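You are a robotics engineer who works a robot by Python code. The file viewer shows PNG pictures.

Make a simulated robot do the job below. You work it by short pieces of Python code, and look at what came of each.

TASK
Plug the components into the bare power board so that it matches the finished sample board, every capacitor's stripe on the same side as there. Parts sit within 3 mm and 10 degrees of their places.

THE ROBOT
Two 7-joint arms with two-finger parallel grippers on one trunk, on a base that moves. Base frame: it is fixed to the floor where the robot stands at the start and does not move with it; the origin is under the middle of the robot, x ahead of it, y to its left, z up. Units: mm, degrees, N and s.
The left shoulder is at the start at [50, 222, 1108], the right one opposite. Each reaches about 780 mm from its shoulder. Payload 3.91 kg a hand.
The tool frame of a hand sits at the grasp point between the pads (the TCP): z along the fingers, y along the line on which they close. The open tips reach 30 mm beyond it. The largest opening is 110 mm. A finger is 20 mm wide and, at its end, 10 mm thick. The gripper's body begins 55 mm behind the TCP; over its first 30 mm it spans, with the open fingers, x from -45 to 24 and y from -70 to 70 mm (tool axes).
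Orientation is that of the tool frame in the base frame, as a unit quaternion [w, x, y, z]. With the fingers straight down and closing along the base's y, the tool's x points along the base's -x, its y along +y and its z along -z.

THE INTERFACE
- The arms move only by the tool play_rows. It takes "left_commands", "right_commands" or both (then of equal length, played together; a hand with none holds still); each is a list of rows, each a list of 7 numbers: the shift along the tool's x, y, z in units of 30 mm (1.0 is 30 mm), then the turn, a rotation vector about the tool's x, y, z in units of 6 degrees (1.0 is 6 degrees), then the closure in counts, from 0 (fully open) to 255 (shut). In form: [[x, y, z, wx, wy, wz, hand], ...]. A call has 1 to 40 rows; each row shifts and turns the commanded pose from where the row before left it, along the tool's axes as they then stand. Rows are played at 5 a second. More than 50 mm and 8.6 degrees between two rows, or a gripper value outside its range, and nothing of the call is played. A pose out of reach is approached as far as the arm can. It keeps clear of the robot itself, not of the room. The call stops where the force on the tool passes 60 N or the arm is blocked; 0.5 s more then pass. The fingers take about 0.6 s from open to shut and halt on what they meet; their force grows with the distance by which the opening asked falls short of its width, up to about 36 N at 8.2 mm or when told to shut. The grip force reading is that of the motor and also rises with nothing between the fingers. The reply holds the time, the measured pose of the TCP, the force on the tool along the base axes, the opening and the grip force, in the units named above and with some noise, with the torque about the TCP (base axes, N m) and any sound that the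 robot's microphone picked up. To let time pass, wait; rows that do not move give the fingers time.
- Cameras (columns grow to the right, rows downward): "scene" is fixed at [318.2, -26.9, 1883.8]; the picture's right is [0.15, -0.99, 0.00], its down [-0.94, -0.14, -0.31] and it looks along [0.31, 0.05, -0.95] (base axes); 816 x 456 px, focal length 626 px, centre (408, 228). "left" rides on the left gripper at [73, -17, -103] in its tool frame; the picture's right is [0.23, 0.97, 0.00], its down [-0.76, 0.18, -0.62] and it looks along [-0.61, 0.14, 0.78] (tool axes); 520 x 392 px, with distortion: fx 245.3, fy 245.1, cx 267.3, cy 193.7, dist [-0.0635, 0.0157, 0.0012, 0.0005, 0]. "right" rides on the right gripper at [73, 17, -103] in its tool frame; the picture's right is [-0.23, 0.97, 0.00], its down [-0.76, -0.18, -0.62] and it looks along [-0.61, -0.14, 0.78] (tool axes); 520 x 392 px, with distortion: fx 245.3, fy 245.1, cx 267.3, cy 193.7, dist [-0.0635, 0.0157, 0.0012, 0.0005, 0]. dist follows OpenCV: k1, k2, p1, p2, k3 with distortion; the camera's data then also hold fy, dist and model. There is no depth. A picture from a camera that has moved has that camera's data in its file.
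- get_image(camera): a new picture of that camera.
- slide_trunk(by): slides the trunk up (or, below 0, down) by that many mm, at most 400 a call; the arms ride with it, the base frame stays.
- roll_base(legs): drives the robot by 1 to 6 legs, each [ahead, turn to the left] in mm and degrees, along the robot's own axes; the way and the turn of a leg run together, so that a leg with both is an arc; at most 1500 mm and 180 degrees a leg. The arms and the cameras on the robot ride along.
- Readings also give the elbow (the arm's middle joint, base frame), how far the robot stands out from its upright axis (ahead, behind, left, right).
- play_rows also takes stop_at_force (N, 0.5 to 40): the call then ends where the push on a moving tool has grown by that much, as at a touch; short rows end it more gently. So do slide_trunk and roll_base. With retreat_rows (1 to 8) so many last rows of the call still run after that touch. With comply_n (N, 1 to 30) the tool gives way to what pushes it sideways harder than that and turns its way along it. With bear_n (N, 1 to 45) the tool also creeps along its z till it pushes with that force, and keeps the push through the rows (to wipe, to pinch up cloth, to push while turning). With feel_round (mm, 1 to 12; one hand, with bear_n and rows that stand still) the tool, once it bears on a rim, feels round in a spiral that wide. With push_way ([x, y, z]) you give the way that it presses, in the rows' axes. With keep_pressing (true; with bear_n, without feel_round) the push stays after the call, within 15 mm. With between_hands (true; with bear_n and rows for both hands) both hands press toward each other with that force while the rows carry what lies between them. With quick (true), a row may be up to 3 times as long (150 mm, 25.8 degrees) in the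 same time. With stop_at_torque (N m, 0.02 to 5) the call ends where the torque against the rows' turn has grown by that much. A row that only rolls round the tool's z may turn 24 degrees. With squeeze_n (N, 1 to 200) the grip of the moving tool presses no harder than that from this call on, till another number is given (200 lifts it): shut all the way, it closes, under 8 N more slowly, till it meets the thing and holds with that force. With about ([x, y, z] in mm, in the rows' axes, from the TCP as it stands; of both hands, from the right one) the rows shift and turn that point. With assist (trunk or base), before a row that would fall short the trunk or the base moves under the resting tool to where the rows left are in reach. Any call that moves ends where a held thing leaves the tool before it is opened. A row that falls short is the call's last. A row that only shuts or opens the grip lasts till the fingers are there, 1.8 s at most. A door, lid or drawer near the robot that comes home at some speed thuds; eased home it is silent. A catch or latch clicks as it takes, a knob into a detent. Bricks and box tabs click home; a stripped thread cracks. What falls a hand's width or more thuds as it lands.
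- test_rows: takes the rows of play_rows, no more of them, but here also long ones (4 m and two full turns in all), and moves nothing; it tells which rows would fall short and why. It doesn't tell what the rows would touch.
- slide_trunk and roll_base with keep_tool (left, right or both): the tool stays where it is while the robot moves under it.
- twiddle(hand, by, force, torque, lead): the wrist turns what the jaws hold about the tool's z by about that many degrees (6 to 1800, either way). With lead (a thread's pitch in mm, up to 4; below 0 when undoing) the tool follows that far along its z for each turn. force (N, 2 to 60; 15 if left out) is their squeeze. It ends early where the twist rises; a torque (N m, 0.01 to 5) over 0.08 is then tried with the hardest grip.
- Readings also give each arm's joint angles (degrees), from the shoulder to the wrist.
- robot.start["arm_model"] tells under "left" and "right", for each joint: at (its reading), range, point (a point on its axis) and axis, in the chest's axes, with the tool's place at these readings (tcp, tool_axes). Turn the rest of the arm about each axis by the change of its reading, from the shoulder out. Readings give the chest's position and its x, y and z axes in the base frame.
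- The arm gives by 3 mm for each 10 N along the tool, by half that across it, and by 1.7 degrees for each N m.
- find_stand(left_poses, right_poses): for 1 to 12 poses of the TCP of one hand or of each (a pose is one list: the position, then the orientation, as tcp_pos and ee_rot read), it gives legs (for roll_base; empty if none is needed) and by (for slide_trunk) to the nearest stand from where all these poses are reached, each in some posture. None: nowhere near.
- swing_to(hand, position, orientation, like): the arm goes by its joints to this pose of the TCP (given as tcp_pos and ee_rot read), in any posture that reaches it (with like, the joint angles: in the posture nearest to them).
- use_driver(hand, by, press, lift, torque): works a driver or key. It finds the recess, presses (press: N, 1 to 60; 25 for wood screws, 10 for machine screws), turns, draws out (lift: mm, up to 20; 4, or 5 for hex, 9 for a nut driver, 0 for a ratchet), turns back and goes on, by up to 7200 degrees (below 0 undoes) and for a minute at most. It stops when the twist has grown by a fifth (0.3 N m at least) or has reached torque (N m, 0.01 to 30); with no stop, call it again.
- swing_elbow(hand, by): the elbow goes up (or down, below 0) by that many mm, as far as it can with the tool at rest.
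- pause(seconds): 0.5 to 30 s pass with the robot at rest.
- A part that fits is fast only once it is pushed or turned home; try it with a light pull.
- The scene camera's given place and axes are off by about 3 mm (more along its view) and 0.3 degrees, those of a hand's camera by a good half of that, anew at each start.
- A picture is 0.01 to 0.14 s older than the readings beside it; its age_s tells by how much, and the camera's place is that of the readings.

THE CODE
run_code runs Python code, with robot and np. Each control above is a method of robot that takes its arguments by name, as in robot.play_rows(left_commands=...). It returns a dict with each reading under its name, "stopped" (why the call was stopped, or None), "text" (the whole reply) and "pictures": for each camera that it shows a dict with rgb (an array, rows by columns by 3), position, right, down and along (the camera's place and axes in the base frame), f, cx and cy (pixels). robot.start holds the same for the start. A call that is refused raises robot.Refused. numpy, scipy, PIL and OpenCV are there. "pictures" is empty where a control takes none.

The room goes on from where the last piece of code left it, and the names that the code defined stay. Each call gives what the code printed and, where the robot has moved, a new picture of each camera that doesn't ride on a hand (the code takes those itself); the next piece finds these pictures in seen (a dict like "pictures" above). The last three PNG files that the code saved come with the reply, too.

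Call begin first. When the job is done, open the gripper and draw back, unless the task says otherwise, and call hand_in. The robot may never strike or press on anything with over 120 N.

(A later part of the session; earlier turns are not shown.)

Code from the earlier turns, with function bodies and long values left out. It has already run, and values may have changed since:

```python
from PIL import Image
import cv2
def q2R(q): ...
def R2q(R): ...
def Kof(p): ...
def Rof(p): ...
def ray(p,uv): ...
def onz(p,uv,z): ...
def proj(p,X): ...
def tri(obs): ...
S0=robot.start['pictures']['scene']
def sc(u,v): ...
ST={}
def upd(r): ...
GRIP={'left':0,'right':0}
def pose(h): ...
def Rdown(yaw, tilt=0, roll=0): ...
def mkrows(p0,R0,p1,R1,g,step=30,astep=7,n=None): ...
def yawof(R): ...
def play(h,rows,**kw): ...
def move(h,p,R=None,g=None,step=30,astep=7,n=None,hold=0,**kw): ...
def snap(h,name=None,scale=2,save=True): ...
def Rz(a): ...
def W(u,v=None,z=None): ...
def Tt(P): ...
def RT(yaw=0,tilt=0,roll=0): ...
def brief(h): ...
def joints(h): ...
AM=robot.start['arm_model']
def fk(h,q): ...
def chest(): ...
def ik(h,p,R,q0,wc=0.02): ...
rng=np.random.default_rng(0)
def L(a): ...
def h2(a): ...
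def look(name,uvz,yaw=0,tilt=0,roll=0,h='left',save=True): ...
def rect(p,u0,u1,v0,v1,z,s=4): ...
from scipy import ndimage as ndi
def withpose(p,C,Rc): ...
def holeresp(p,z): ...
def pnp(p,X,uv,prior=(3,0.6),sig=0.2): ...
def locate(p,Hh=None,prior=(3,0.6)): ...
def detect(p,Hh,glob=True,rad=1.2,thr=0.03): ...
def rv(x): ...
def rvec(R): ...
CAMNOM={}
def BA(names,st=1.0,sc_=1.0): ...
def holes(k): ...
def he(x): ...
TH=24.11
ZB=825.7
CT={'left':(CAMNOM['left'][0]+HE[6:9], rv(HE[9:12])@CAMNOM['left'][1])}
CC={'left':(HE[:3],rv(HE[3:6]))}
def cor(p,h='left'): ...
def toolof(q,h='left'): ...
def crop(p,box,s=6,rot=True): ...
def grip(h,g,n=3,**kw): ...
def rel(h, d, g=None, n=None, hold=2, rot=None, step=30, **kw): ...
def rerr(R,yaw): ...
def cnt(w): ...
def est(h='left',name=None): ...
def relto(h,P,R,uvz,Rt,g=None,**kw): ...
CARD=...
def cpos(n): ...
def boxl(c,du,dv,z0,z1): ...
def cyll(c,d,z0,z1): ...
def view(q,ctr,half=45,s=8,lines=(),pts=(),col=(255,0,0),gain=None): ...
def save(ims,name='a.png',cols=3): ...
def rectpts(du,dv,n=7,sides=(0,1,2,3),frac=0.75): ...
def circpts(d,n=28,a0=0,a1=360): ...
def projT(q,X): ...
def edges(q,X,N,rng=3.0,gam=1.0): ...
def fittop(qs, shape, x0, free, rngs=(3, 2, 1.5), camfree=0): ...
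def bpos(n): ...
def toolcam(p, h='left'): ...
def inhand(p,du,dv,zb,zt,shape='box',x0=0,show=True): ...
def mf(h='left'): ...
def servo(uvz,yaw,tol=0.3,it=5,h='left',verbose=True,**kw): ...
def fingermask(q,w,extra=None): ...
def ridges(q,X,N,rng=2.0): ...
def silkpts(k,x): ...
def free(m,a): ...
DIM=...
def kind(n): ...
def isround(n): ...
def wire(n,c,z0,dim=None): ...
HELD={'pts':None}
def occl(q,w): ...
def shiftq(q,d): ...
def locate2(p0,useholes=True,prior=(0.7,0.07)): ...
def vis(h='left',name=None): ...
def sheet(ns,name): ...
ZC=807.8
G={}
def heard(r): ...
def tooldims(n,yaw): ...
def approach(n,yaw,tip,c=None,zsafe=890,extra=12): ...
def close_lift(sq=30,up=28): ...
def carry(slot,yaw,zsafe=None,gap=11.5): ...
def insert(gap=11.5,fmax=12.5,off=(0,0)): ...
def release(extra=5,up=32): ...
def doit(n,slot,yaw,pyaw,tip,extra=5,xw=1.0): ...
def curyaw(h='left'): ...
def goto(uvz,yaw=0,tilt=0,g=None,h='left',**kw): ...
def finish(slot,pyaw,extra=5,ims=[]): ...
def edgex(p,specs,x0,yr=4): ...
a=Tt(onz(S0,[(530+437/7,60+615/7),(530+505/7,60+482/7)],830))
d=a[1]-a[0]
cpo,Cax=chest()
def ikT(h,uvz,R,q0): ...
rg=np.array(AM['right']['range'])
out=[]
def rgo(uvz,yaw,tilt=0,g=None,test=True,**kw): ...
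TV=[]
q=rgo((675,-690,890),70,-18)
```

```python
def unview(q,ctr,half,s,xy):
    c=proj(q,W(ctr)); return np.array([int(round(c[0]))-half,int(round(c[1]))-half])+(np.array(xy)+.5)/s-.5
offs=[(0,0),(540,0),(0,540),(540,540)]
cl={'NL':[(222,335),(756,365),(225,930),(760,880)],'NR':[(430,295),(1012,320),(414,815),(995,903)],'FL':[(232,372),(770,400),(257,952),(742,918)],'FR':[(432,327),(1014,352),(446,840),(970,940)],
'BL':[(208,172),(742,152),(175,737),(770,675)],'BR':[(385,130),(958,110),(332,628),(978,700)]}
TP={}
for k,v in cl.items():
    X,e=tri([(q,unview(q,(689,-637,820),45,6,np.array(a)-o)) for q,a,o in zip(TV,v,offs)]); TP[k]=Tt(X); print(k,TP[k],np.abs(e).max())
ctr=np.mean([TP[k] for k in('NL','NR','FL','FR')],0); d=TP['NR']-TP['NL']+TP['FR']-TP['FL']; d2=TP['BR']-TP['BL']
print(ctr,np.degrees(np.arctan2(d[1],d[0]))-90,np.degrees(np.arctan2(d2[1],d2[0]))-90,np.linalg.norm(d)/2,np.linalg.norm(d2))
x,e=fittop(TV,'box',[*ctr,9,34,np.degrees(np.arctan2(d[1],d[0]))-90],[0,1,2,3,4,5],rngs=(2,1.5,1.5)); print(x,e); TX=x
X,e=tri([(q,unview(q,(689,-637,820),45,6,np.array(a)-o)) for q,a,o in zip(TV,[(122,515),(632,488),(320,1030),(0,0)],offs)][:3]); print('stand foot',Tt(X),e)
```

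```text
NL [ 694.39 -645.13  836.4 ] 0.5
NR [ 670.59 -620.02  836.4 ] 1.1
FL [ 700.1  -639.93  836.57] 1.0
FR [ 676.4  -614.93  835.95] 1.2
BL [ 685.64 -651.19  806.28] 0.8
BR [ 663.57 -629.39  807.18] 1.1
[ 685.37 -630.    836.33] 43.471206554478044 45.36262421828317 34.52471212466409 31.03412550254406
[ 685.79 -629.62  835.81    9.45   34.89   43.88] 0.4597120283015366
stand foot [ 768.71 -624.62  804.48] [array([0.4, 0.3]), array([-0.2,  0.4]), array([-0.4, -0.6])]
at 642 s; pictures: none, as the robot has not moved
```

```python
dirv=np.array([np.cos(np.radians(44)),np.sin(np.radians(44))])
gp=np.r_[TX[:2]-6.3*dirv,846.5]
ax=np.r_[np.sin(np.radians(18))*dirv,-np.cos(np.radians(18))]
q=rgo(gp-45*ax,44,-18,g=cnt(52))
q1=rgo(gp-20*ax,44,-18,stop_at_force=5)
def tw(x,z0=-29.5):
    Rr=Rz(x[5]); ls=boxl((0,0),10,34.5,z0+3,0)+boxl((0,0),28,31,z0,z0+3)
    return [np.array(l)@Rr.T+x[:3] for l in ls]
q2=rgo(gp,44,-18,stop_at_force=5); brief('right')
save([view(k,(*TX[:2],822),60,5,tw(TX)) for k in(q1,q2)])
```

```text
[ 671.97 -643.73  889.68] [109.2, 95.8, -126.2, 86.5, -74.9, 62.1, 121.7] elbow [ 360.09 -623.81 1156.6 ] None
[ 677.12 -638.51  864.18] [105.9, 92.1, -129.7, 84.5, -71.1, 56.3, 119.8] elbow [ 377.57 -624.41 1158.3 ] None
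[ 680.59 -632.8   847.1 ] [103.2, 89.4, -131.6, 83.5, -69.0, 51.9, 119.0] elbow [ 389.95 -623.92 1159.1 ] None
right t 646.2 uvz [ 679.46 -634.07  846.6 ] yaw 44.5 zax [0.215, 0.21, -0.954] F [-0.1, 0.5, 0.5] T [0.02, 0.0, 0.02] w 52.1 gf 0.1 stop None
at 646 s; pictures: scene, a.png
```

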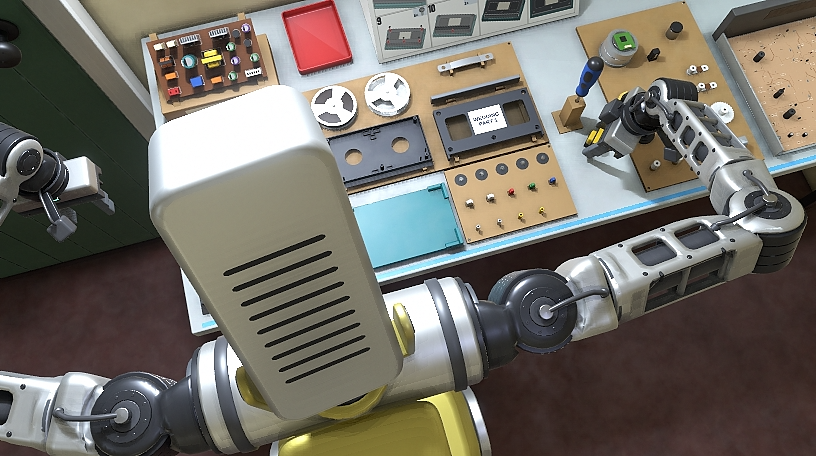

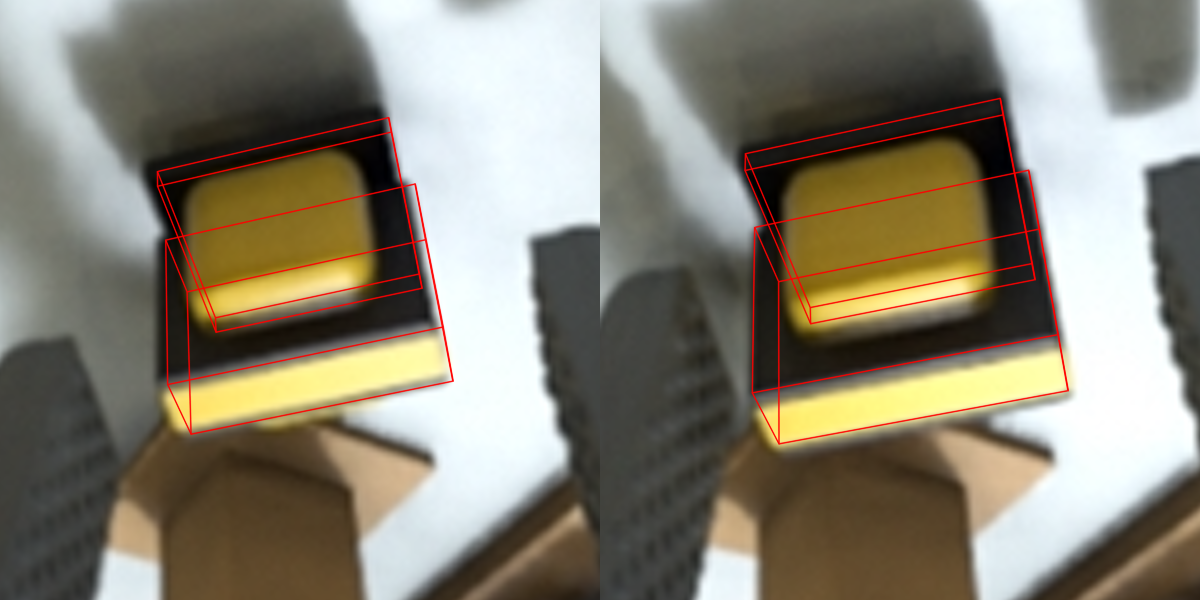

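```python
qt=withpose(q2,CT['right'][0],CT['right'][1]); w=ST['right_width']/2
a=unview(q2,(*TX[:2],822),60,5,(88,266)); b=unview(q2,(*TX[:2],822),60,5,(545,172))
A=onz(qt,a,30);B=onz(qt,b,30); print(A,B); yb=(A[1]+B[1])/2
x,e=fittop([q2],'box',TX,[0,1]); P,R=toolof(q2,'right'); loc=R.T@(W(x[:3])-P); print('top centre in tool',loc,'bias',yb)
dy=loc[1]-yb
rel('right',Tt(R[:,1]*dy),hold=3)
grip('right',255,n=3,squeeze_n=25); upd(robot.pause(seconds=0.5)); brief('right'); Pg_r,Rg_r,qg=est('right')
if abs(ST['right_width']-34)<3:
    rel('right',[0,0,10],stop_at_force=8); brief('right')
    rel('right',[-25*dirv[0],-25*dirv[1],45],step=15); brief('right')
P,R,q=est('right')
Image.fromarray(np.hstack([qg['rgb'],q['rgb']])).resize((1560,588),Image.BICUBIC).save('a.png')
```

```text
[ 10.41 -26.34  30.  ] [ 9.92 29.13 30.  ]
top centre in tool [-2.8  -1.2  12.74] bias 1.394231420885319
right t 649.0 uvz [ 681.56 -635.01  845.2 ] yaw 44.5 zax [0.215, 0.21, -0.954] F [0.2, 0.0, 0.4] T [-0.01, -0.01, -0.01] w 32.9 gf 22.9 stop None
right t 650.0 uvz [ 681.39 -636.13  856.6 ] yaw 44.5 zax [0.215, 0.21, -0.954] F [-0.3, 0.3, -0.3] T [0.01, -0.0, -0.02] w 32.9 gf 22.9 stop None
right t 651.3 uvz [ 663.82 -653.36  901.8 ] yaw 44.5 zax [0.215, 0.21, -0.954] F [0.5, 0.6, -0.9] T [0.01, -0.0, 0.04] w 32.9 gf 22.9 stop None
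at 651 s; pictures: scene, a.png
```

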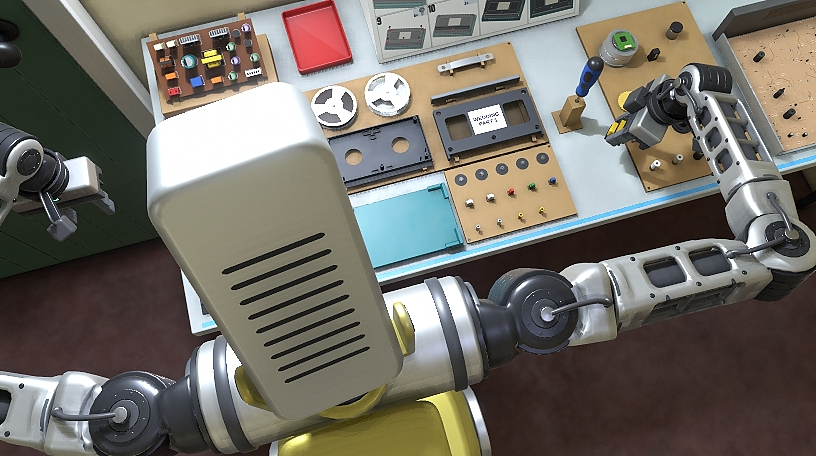

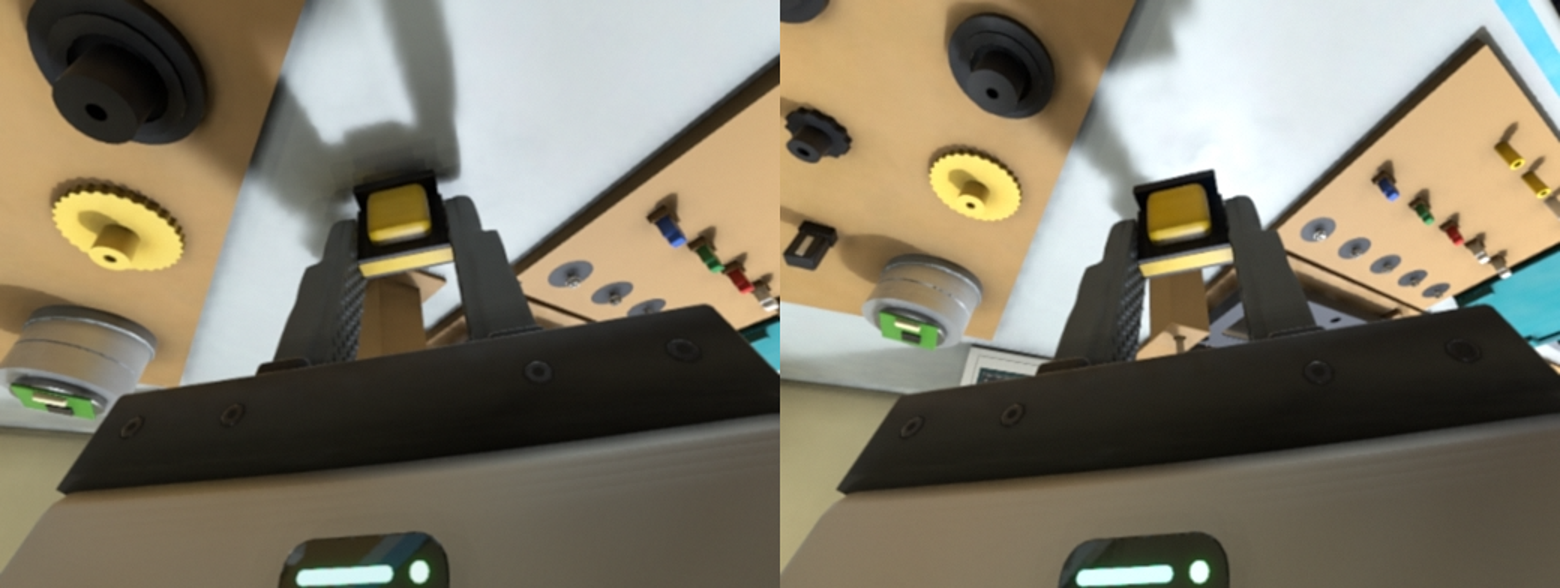

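```python
q=rgo((645,-675,1075),50,-18,step=20)
if q is not None: q=rgo((690,-450,1075),100,-18,step=20)
if q is not None: q=rgo((750,-250,1020),105,-18,step=20)
if q is not None: q=rgo((753,-12,900),90,-18,step=20)
brief('right')
Image.fromarray(est('right')[2]['rgb']).resize((1040,784),Image.BICUBIC).save('a.png')
```

```text
[ 641.74 -674.86 1074.97] [112.6, 98.5, -92.9, 82.5, -78.9, 100.7, 117.6] elbow [ 346.31 -621.81 1164.1 ] None
[ 689.16 -449.74 1074.5 ] [104.4, 79.7, -90.8, 105.6, -66.5, 96.7, 109.2] elbow [ 438.45 -617.14 1193.  ] None
[ 750.37 -252.16 1016.63] [100.8, 47.2, -98.9, 102.4, -68.8, 76.5, 127.4] elbow [ 581.7  -529.62 1204.7 ] None
[752.73 -10.98 900.54] [89.5, 5.1, -106.0, 81.7, -83.1, 56.8, 164.0] elbow [ 666.91 -332.86 1160.8 ] None
right t 662.6 uvz [751.9  -11.99 899.1 ] yaw 90.2 zax [0.001, 0.307, -0.952] F [-0.3, 0.1, -0.8] T [-0.01, -0.03, 0.03] w 32.9 gf 23.0 stop None
at 663 s; pictures: scene, a.png
```

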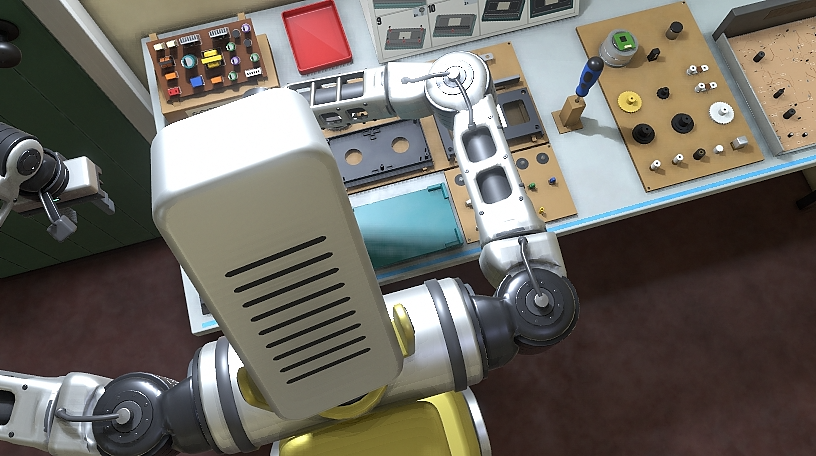

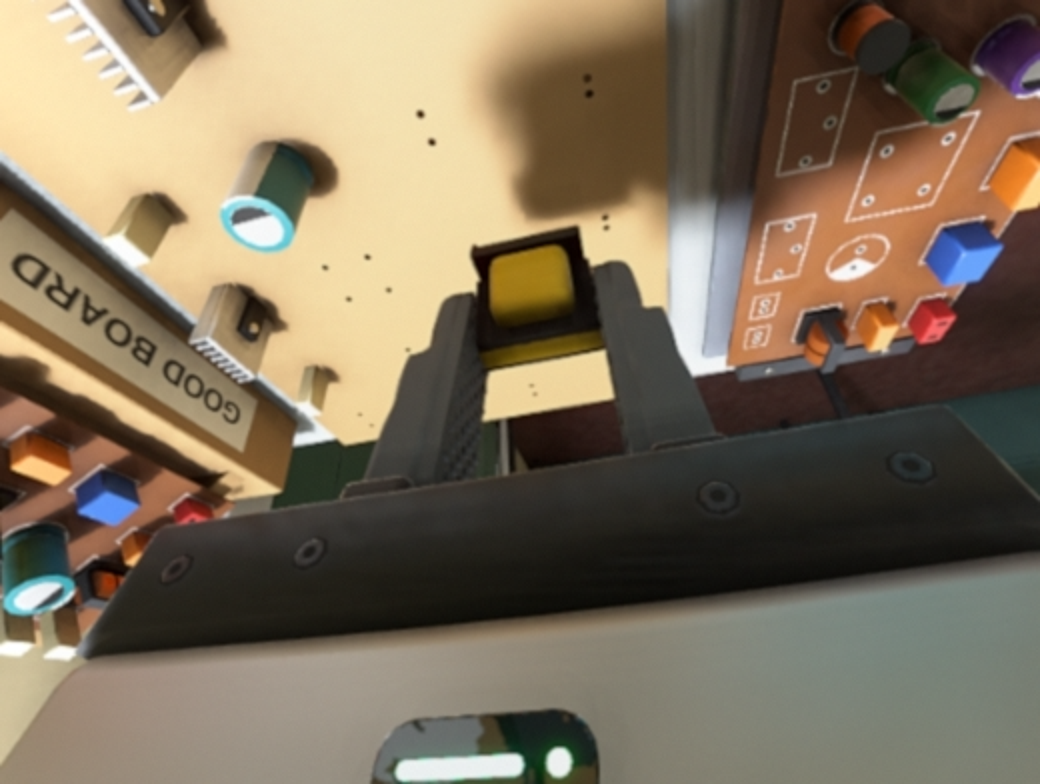

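```python
q=rgo((753,-12,863),90,-18,step=15,stop_at_force=3)
for i in range(12):
    r=rel('right',[0,0,-1.3],hold=3,stop_at_force=4); f=mf('right'); print(Tt(pose('right')[0]),f,r['stopped'])
    if r['stopped'] or f[2]>1.2: break
if r['stopped'] or f[2]>1.2:
    grip('right',cnt(38),n=3); grip('right',cnt(52),n=2); brief('right')
    rel('right',[0,-13,40],step=12); q=est('right')[2]
    Image.fromarray(q['rgb']).resize((1040,784),Image.BICUBIC).save('a.png')
    q=rgo((750,-200,1000),100,-15,g=0)
    q=rgo((680,-380,1080),110,-10)
```

```text
[754.48 -12.38 864.12] [85.7, 4.4, -108.1, 79.0, -85.4, 53.9, 162.6] elbow [ 667.59 -328.89 1138.3 ] None
[755.09 -13.42 862.3 ] [-0.   0.2 -0.9] None
[753.1  -12.97 860.2 ] [-0.1 -0.1 -0.6] None
[752.65 -12.76 859.6 ] [-0.  -0.5 -0.7] None
[753.44 -13.44 858.4 ] [-0.1 -0.  -0.6] None
[755.66 -13.12 857.9 ] [ 0.1 -0.3 -0.8] None
[754.07 -13.51 855.5 ] [ 0.   0.2 -0.4] None
[752.84 -12.08 854.7 ] [-0.2  0.1 -0.3] None
[752.83 -13.83 852.7 ] [ 0.6 -0.2  0.3] None
STOPPED stopped in row 3 (right hand): the force on the tool changed by as much as was asked; the commanded pose now lies on the row's line, as far along as the tool got
[752.83 -13.83 852.7 ] [-0.2 -0.7  4.6] stopped in row 3 (right hand): the force on the tool changed by as much as was asked; the commanded pose now lies on the row's line, as far along as the tool got
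right t 675.5 uvz [752.83 -13.83 852.7 ] yaw 90.0 zax [-0.007, 0.309, -0.951] F [0.1, -0.3, 0.5] T [-0.02, 0.01, 0.03] w 52.2 gf 0.1 stop None
[ 750.95 -199.51 1000.72] [100.8, 38.5, -100.6, 102.6, -73.2, 72.5, 140.9] elbow [ 611.   -493.76 1210.5 ] None
[ 680.17 -378.84 1078.28] [113.3, 70.1, -97.1, 115.1, -67.3, 95.7, 116.9] elbow [ 481.09 -597.77 1211.6 ] None
at 681 s; pictures: scene, a.png
```

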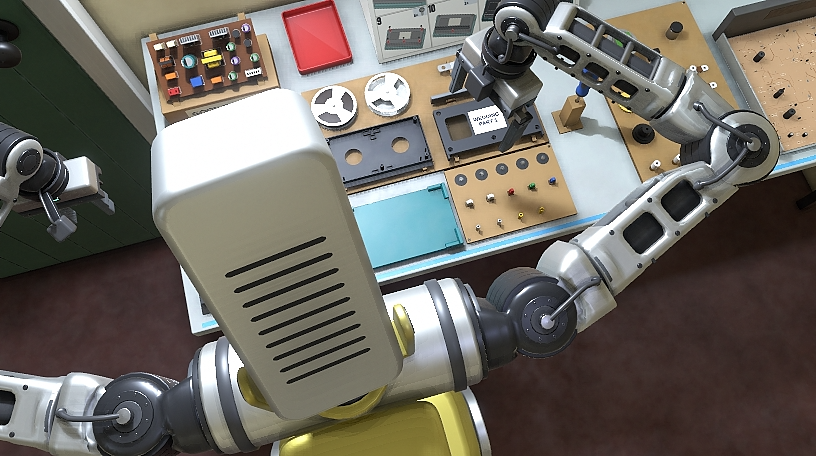

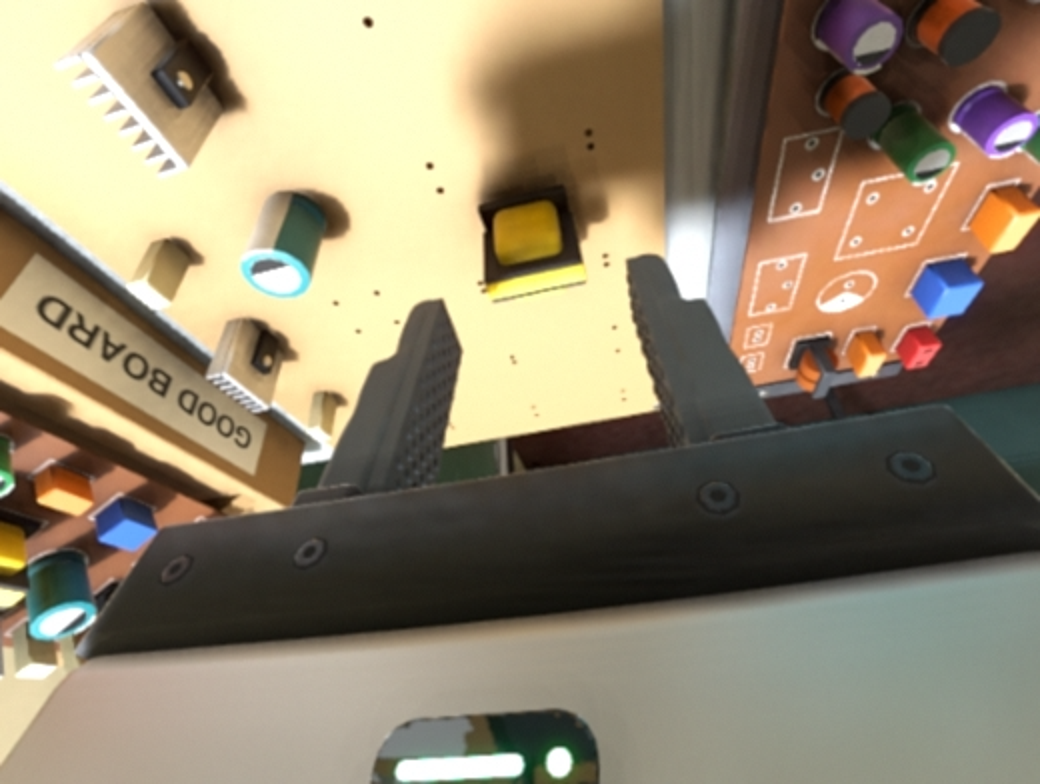

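```python
goto((750,100,930),-45,g=0)
vs=[]
for (u,v,yaw,tilt) in [(745,-7,0,0),(780,-7,0,0),(753,-30,-90,0),(753,40,-90,-20),(753,-7,-170,0),(753,0,-90,0)]:
    goto((u,v,897),yaw,tilt,hold=3); P,R,q=est(); vs.append(q)
x,e=fittop(vs,'box',[753,-7,843.5,9,34.5,90],[0,1,2,3,4,5],rngs=(4,3,2,1.5,1.5)); print(x,e); TX2=x
save([view(q,(*x[:2],830),45,5,tw(x)) for q in vs])
```

```text
[752.49  -7.22 843.03   7.75  34.56  90.05] 0.4353516768372997
at 697 s; pictures: scene, a.png
```

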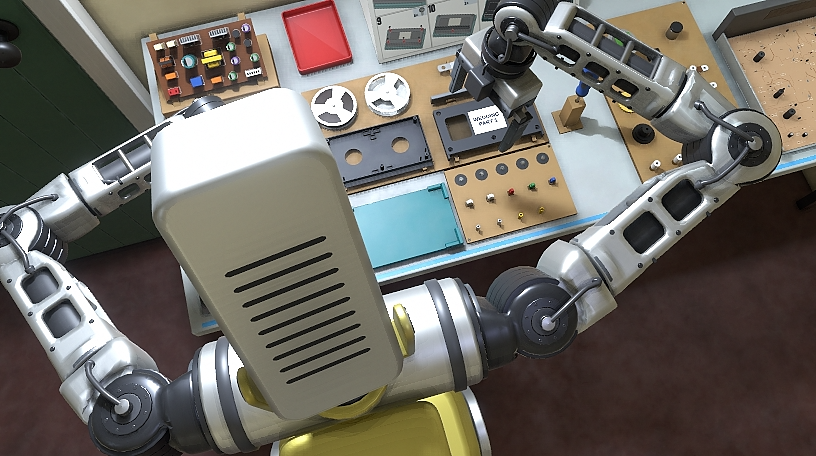

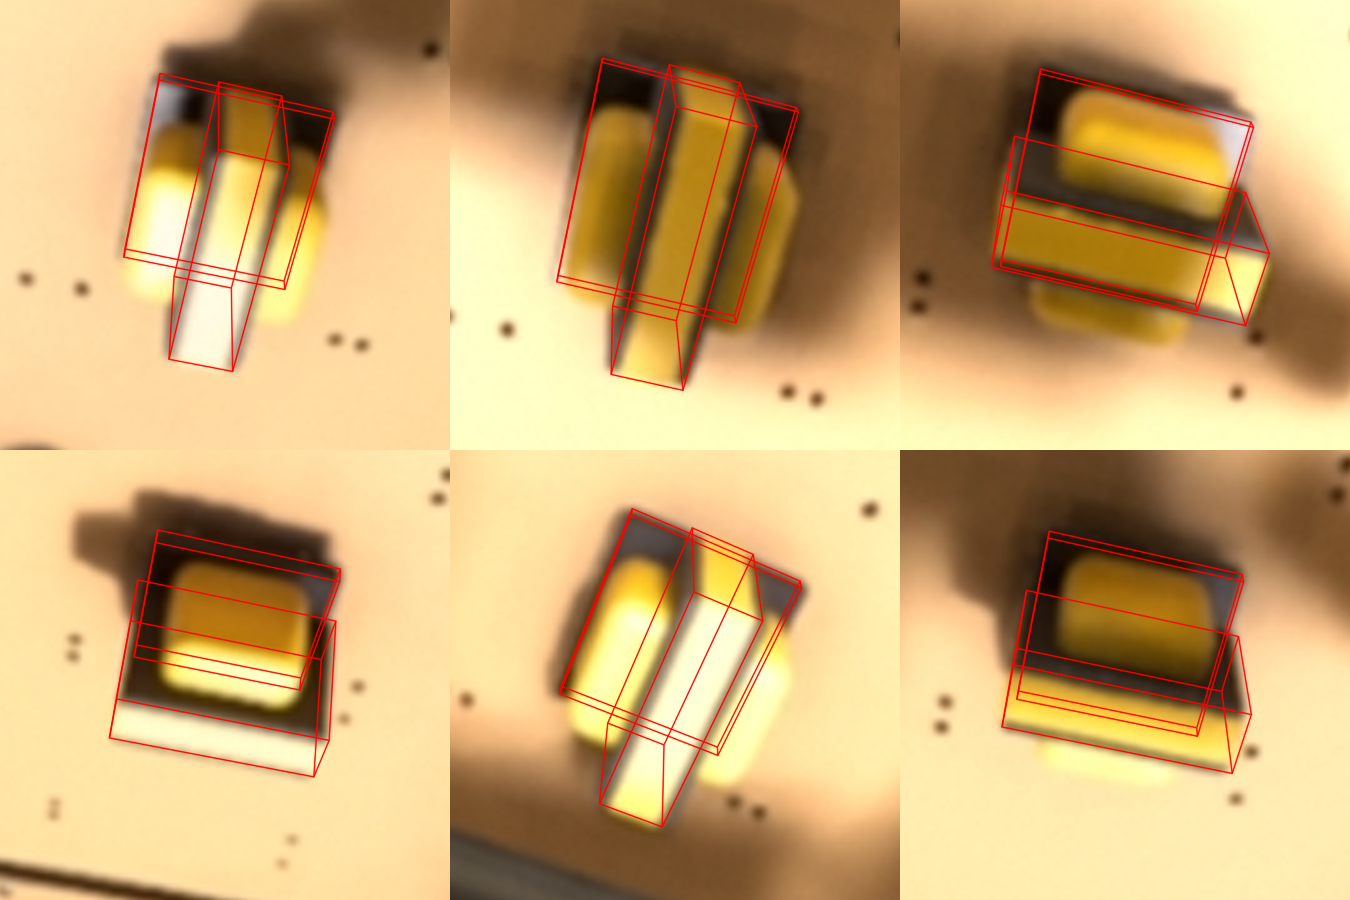

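```python
ZC0=ZC; ZC=TX2[2]-29.3; DIM['trafo']=(34.3,28,29.3)
approach('trafo',-90,16,c=TX2[:2],zsafe=897); ims=close_lift(sq=36)
ZC=ZC0; DIM['trafo']=(28,34.3,29.3)
zb=G['zb']; zt=zb+29.3
o=edgex(G['q3'],[(-14,zb),(-3.9,zt),(3.9,zt)],G['xr'],yr=8); print(o)
xx=np.mean(o[1:])
qt=toolcam(G['q3']); xf,e=fittop([qt],'box',[xx,0,zt,7.75,34.5,0],[0,5]); print(xf,e)
ims=[view(qt,(0,0,zb+15),40,8,tw([xx,0,zt,0,0,0]))]
save(ims)
```

```text
at part: err [-0.88 -0.46 -0.29] rot [-0.07  0.07  0.1 ] F [-0.2 -0.2 -0.2]
closed w 32.9 F [ 0.2  0.1 -0.1] P [ -0.18  -0.22 859.83]
lift F [-0.1  0.4 -0.6] [-0.4  0.1 -0.4] w 32.9 zb -45.7 x by readings -0.48 x by sight 1.04 [1.04  nan]
[0.37 1.17 0.84]
[  1.87   0.   -16.39   7.75  34.5   -0.67] 0.8104772790962976
at 705 s; pictures: scene, a.png
```

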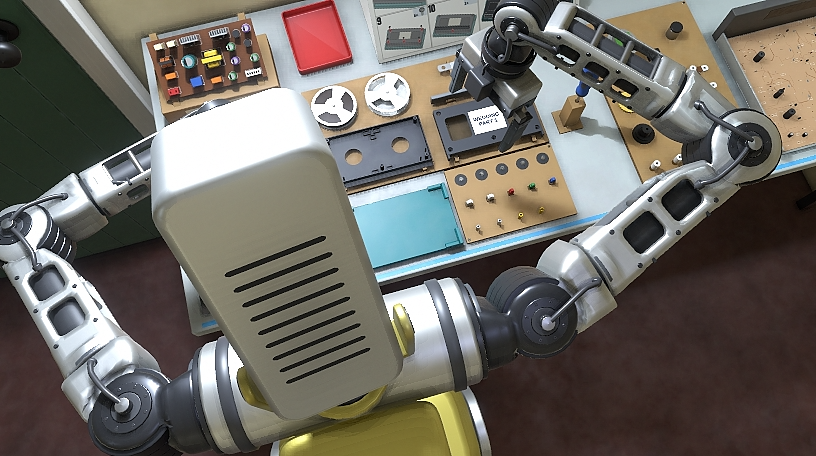

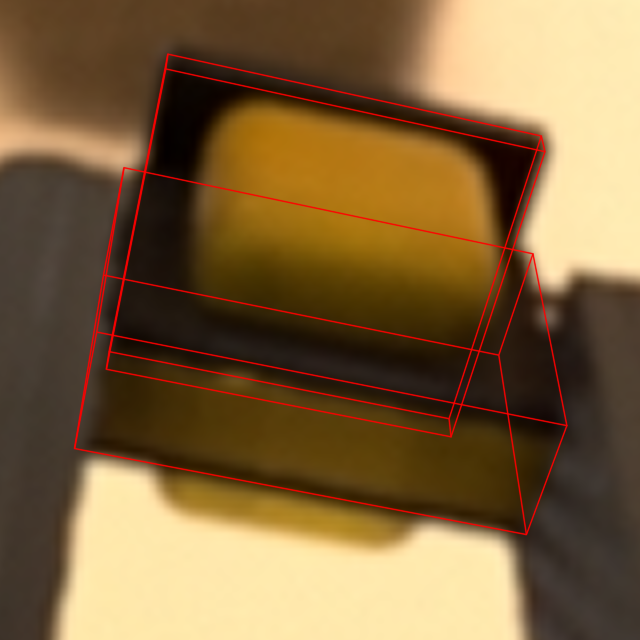

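```python
PITCH={'ind':5,'purple':5,'green':5,'white':20,'orange':10,'red':10,'blue':10,'choke':15,'teal':10,'cream':5}
EMPTY=['indA','purpleA','greenA','white','orangeA','red','orangeB','purpleB','greenB','blue','trafo','indB','greenC','choke']
def cardholes():
    X=[]
    for n in EMPTY:
        c=cpos(n)
        if n=='trafo': X+=[(c[0]+a,c[1]+b) for a in(-10,10) for b in(-10,10)]
        elif kind(n)=='hs': X+=[(c[0],c[1]+12.5),(c[0],c[1]-12.5),(c[0]-5,c[1])]
        else: X+=[(c[0],c[1]+s*PITCH[kind(n)]/2) for s in(-1,1)]
    return np.c_[np.array(X),np.full(len(X),807.5)]
def cardloc(p0,m=None):
    X=cardholes(); g=np.log(p0['rgb'].astype(float).sum(2)+20); D=ndi.gaussian_filter(g,2.0)-ndi.gaussian_filter(g,.8)
    fm=cv2.dilate(fingermask(p0,p0['w']),np.ones((9,9),np.uint8))
    if m is not None: fm|=m
    q=p0
    for r in(3,2):
        a=projT(q,X); ok=free(fm,a)&(a[:,0]>8)&(a[:,0]<510)&(a[:,1]>8); I=[];uv=[]
        for i in np.where(ok)[0]:
            x,y=np.round(a[i]).astype(int); w=D[y-r:y+r+1,x-r:x+r+1]; j,k=np.unravel_index(w.argmax(),w.shape); yy=y-r+j;xx=x-r+k
            if w.max()<0.04 or min(j,k)==0 or max(j,k)==2*r: continue
            if max(D[yy-2,xx],D[yy+2,xx],D[yy,xx-2],D[yy,xx+2])>0.5*w.max(): continue
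            fx=(D[yy,xx-1]-D[yy,xx+1])/2/(D[yy,xx-1]-2*D[yy,xx]+D[yy,xx+1]); fy=(D[yy-1,xx]-D[yy+1,xx])/2/(D[yy-1,xx]-2*D[yy,xx]+D[yy+1,xx])
            I.append(i);uv.append((xx+fx,yy+fy))
        q,e,x=pnp(p0,X[I]@Rz(TH).T,np.array(uv),prior=(0.8,0.07),sig=.2)
    return q,len(I),np.median(e),Tt(toolof(q)[0]-toolof(p0)[0])
def tmask(q):
    m=np.zeros((392,520),np.uint8); cv2.fillConvexPoly(m,cv2.convexHull(np.round(projT(q,np.vstack(boxl(TX2[:2],38,34,810,846)))).astype(np.int32)),1); return m
vs2=[]
for q in vs:
    k,n,e,d=cardloc(q,tmask(q)); vs2.append(k); print(n,'%.2f'%e,d)
x,e=fittop(vs2,'box',TX2,[0,1,2,3,4,5],rngs=(2,1.5,1.5)); print(x,e); TX3=x
for key in['q0','qg']:
    k,n,e,d=cardloc(G[key],tmask(G[key])); P,R=toolof(k); loc=RT(0)@R.T@(W(TX3[:3])-P)
    print(key,n,'%.2f'%e,d,'top in hand',Tt(loc),'tilt',rerr(R,-90),fittop([k],'box',TX3,[0,1],rngs=(2,1.5))[0][:2]-TX3[:2])
    print('   edges',edgex(G[key],[(-14,Tt(loc)[2]-29.3),(-3.9,Tt(loc)[2]),(3.9,Tt(loc)[2])],Tt(loc)[0],yr=8))
print(edgex(G['q3'],[(-14,Tt(loc)[2]-29.3),(-3.9,Tt(loc)[2]),(3.9,Tt(loc)[2])],Tt(loc)[0],yr=8))
```

```text
20 0.10 [-0.19 -0.1   0.18]
25 0.09 [ 0.21 -0.04  0.01]
14 0.09 [ 0.18 -0.59  0.17]
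17 0.08 [ 0.1  -0.3   0.03]
16 0.09 [-0.05  0.03 -0.32]
19 0.09 [ 0.58 -0.25  0.32]
[752.66  -7.4  843.28   7.72  34.4   90.  ] 0.36712986147729454
q0 11 0.09 [ 0.54  0.54 -0.67] top in hand [  0.23   0.53 -15.5 ] tilt [-0.1   0.08  0.1 ] [-0.06 -0.32]
   edges [0.74 0.56 2.  ]
qg 10 0.08 [-0.13  0.39 -0.88] top in hand [  0.39   0.47 -15.67] tilt [ 0.17 -0.01  0.08] [ 0.04 -0.45]
   edges [2.26 0.88 2.16]
[0.21 0.88 2.16]
at 705 s; pictures: none, as the robot has not moved
```

```python
G['x']=0.7; G['zb']=-45.0
HELD['pts']=np.array([(-(0.7+a*14.5),b*17.2,-z) for a in(-1,1) for b in(-1,1) for z in(-45,-15.7)])
q=carry('trafo',0)
print(edgex(q,[(-14,-45),(-3.9,-15.7),(3.9,-15.7)],0.7,yr=8))
ok=insert(fmax=16)
save([view(G['qi'],(*bpos('trafo'),ZB+15),45,7,tw([*bpos('trafo'),ZB+29.3,0,0,0]),gain=.7)])
```

```text
over slot [-0.78  0.94 40.95] [ 0.14  0.05 -0.14] (3, 69) 0.09
[0.02 0.87 2.3 ]
hover [-0.03  0.17 10.84] [-0.3   0.21 -0.08]
   [-0.03  0.19  9.54] (0, 68) F [ 0.1  0.2 -0.4] 
   [-0.09  0.13  8.49] (0, 75) F [-0.1 -0.2 -0.8] 
   [0.2  0.27 6.77] (0, 72) F [0.5 0.6 0.9] 
   [0.25 0.31 5.57] (0, 75) F [0.2 0.5 2.5] 
   [0.21 0.04 4.71] (0, 76) F [0.8 1.9 4.2] 
   [0.22 0.04 3.49] (0, 71) F [0.3 2.3 5.7] 
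   [0.2  0.06 2.86] (0, 77) F [0.3 2.4 7. ] 
   [0.34 0.34 0.73] (0, 73) F [-0.2  1.3  5.4] ['heard: snap']
   [0.32 0.32 0.17] (0, 71) F [-0.4  1.2  8.2] 
   [0.29 0.12 0.1 ] (0, 69) F [-0.2  3.8 10.9] 
   [0.26 0.11 0.1 ] (0, 66) F [-0.8  4.1 13.5] 
   [0.28 0.13 0.06] (0, 71) F [-0.8  2.  15.7] 
   [0.28 0.16 0.1 ] (0, 69) F [-1.3  2.3 18.2] 
seated ['heard: snap']
at 731 s; pictures: scene, a.png
```

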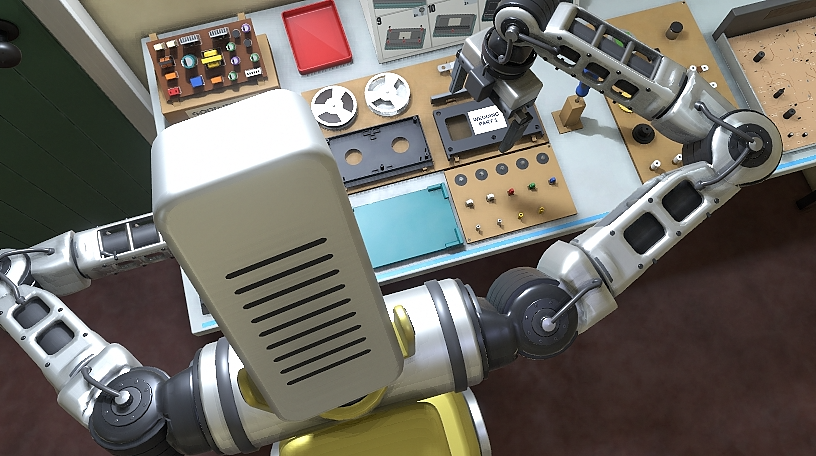

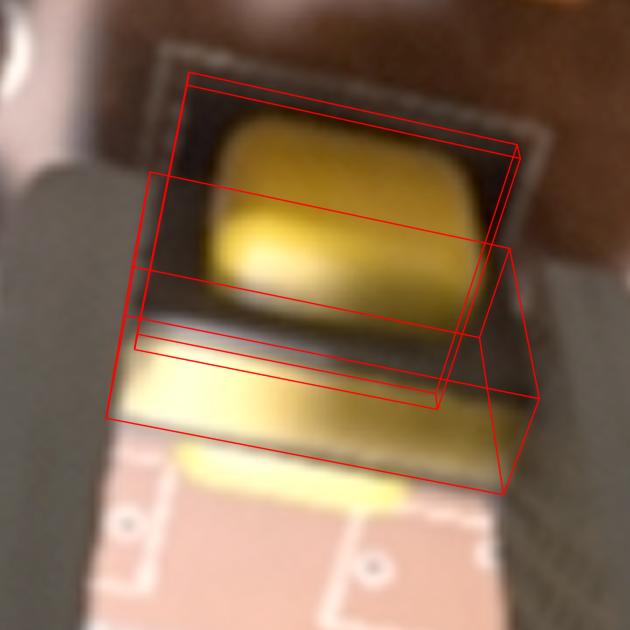

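```python
ims=release(extra=3.5,up=38)
approach('teal',90,16,zsafe=897); ims+=close_lift(); joints('left')
def cardcheck():
    # in-hand place from the card's holes at the moment of the grip
    n=G['n']; out=[]
    for key in['q0','qg']:
        q=G[key]; m=np.zeros((392,520),np.uint8)
        for k in CARD:
            if k not in EMPTY: cv2.fillConvexPoly(m,cv2.convexHull(np.round(projT(q,np.vstack(wire(k,cpos(k),ZC)))).astype(np.int32)),1)
        k,nn,e,d=cardloc(q,cv2.dilate(m,np.ones((7,7),np.uint8))); P,R=toolof(k); loc=Tt(RT(0)@R.T@(W(*cpos(n),807.5)-P))
        print(key,nn,'%.2f'%e,d,'pin centre in hand',loc); out.append(loc)
    return out[-1]
loc=cardcheck(); EMPTY.append('teal')
save(ims)
```

```text
open 37.9 [ 0.1 -0.1  0.2]
at part: err [0.55 1.27 1.09] rot [ 0.08  0.03 -0.1 ] F [ 0.  -0.2  0.1]
closed w 20.0 F [ 0.1  0.2 -0.3] P [  0.55   1.27 854.85]
lift F [ 0.1  0.4 -0.1] [-0. -0. -0.] w 20.0 zb -47.0 x by readings -1.08 x by sight -1.10 [-1.01 -1.19]
[72.9, 17.3, -80.5, 71.9, 73.1, -89.0, 143.4] elbow [ 645.43  189.04 1083.6 ] chest [ 319.82 -104.24 1165.4 ]
q0 13 0.06 [-0.69 -0.07 -0.65] pin centre in hand [ -1.27  -0.13 -46.74]
qg 11 0.07 [-0.66 -0.1  -0.65] pin centre in hand [ -1.25  -0.11 -46.7 ]
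at 747 s; pictures: scene, a.png
```

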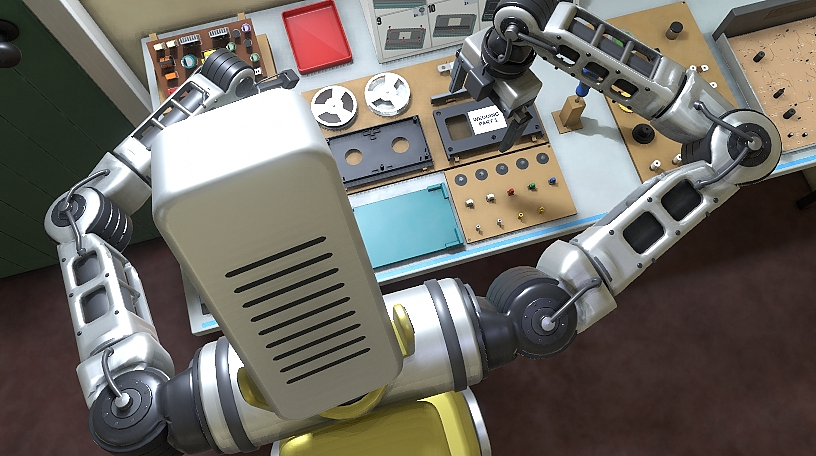

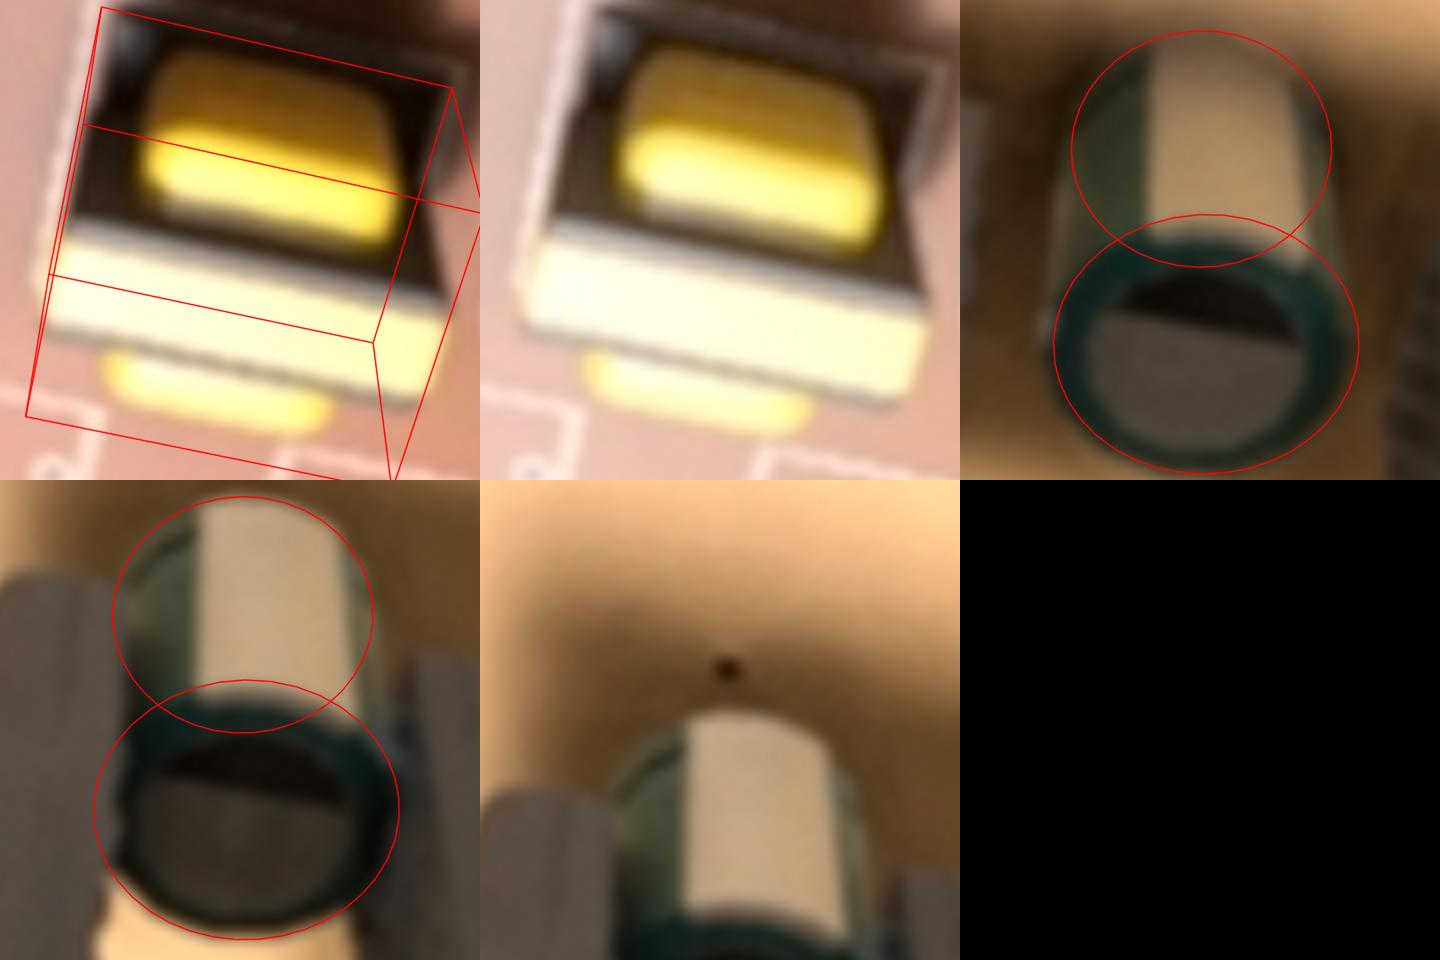

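```python
G['x']=-1.2; G['zb']=-46.7
finish('teal',-90,extra=3.5)
```

```text
over slot [-1.02 -0.67 48.98] [-0.25  0.02  0.22] (5, 95) 0.07
in hand now -1.1373823463347088 [-0.95 -1.32] [77.1, 50.5, -89.6, 133.3, 77.5, -88.5, -6.8]
hover [ 0.89 -0.76 11.26] [0.27 0.19 0.07]
   [-0.08 -0.56 10.15] (5, 88) F [ 0.2 -0.  -0.3] 
   [-0.05 -0.43  8.61] (5, 86) F [ 0.3  0.1 -0.2] 
   [ 0.18 -0.42  7.56] (5, 84) F [ 0.3  0.2 -0.1] 
   [0.31 0.29 5.85] (5, 82) F [ 0.  -0.3  1.6] 
   [0.25 0.29 5.35] (5, 82) F [-0.  -0.   2.5] 
   [0.23 0.39 4.6 ] (5, 79) F [-0.8 -1.1  5.3] 
   [0.2  0.18 3.7 ] (5, 80) F [-0.4  0.1  5.5] 
   [0.16 0.   1.72] (5, 80) F [-0.3  0.5  6.4] 
   [0.25 0.31 0.7 ] (5, 77) F [-0.7 -0.7  5.7] ['heard: snap']
   [0.2  0.37 0.23] (5, 81) F [-1.6 -0.4  9.1] 
   [0.21 0.36 0.15] (5, 83) F [-1.9 -0.3  9.8] 
   [0.2  0.36 0.12] (5, 80) F [-1.9  0.2 12.4] 
   [0.16 0.33 0.11] (5, 80) F [-2.1  0.4 15. ] 
seated ['heard: snap']
open 25.2 [-0.  -0.2  0.1]
at 780 s; pictures: scene, teal.png
```

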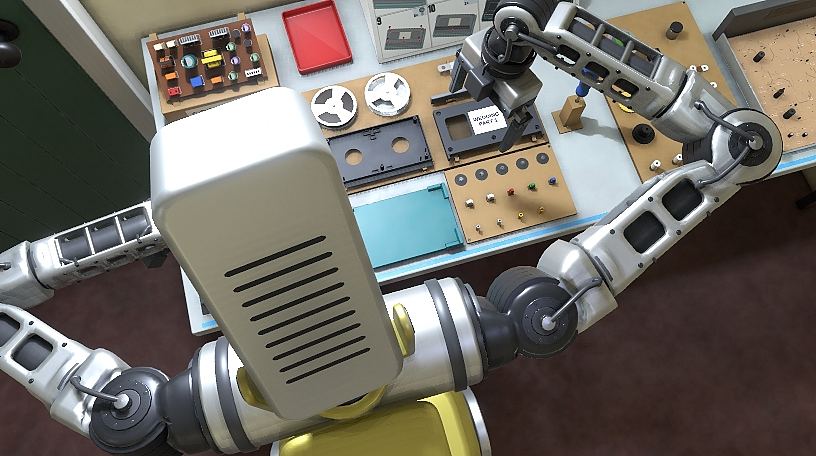

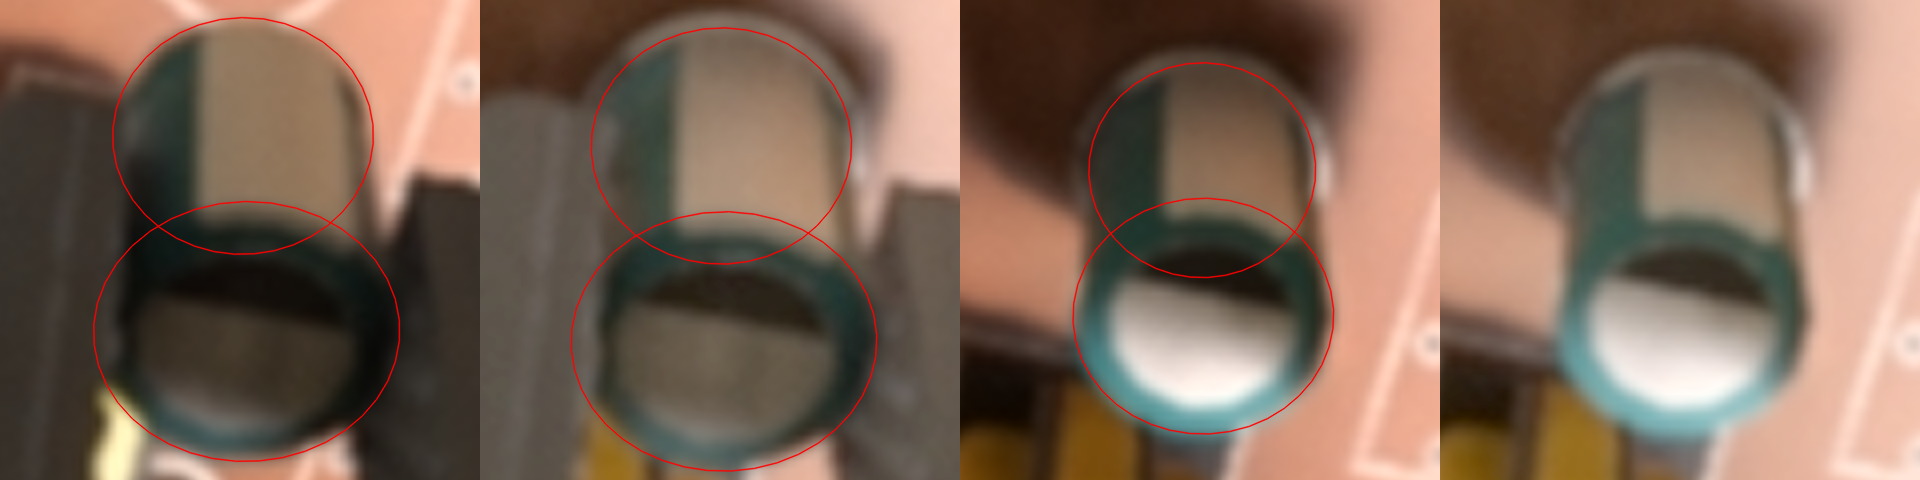

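```python
rel('left',[0,0,60]); r=upd(robot.slide_trunk(by=-45)); brief('left')
def hspick(n):
    approach(n,0,18,c=cpos(n)+[2.5,0],zsafe=900); ims=close_lift(sq=33,up=32)
    loc=cardcheck(); EMPTY.append(n)
    k,nn,e,d=cardloc(G['q3']); c=cpos(n); zb=loc[2]
    print('edges',edgex(G['q3'],[(-2.7,zb+32),(8,zb+32)],loc[0],yr=8))
    ims=[view(toolcam(G['q3']),(loc[0],0,zb+16),35,7,boxl((loc[0],0),16,30,zb,zb+32)),view(k,(*c,ZC),35,7,[],cardholes()[-3:])]
    G['x']=loc[0]; G['zb']=zb
    HELD['pts']=np.array([(-(loc[0]+a*8),b*15,-z) for a in(-1,1) for b in(-1,1) for z in(zb,zb+32)])
    return ims
save(hspick('hsA'))
```

```text
left t 782.5 uvz [626.95  53.02 917.7 ] yaw -90.0 zax [-0.003, 0.001, -1.0] F [-0.1, -0.1, -0.3] T [0.0, 0.0, -0.02] w 47.2 gf 0.0 stop None
at part: err [-0.02  0.17 -0.88] rot [-0.1   0.05  0.11] F [0.1 0.1 0.1]
closed w 29.3 F [ 0.1 -0.3 -0.1] P [ -0.01   0.22 854.82]
lift F [-0.4  0.7 -0.3] [-0.4 -0.2  0.1] w 29.3 zb -47.1 x by readings -0.04 x by sight -0.57 [-0.57   nan]
q0 14 0.09 [ 0.02 -0.21  0.19] pin centre in hand [ -2.47   0.14 -47.61]
qg 15 0.07 [ 0.02 -0.22  0.18] pin centre in hand [ -2.48   0.09 -47.49]
edges [-1.83 -2.84]
at 793 s; pictures: scene, a.png
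```

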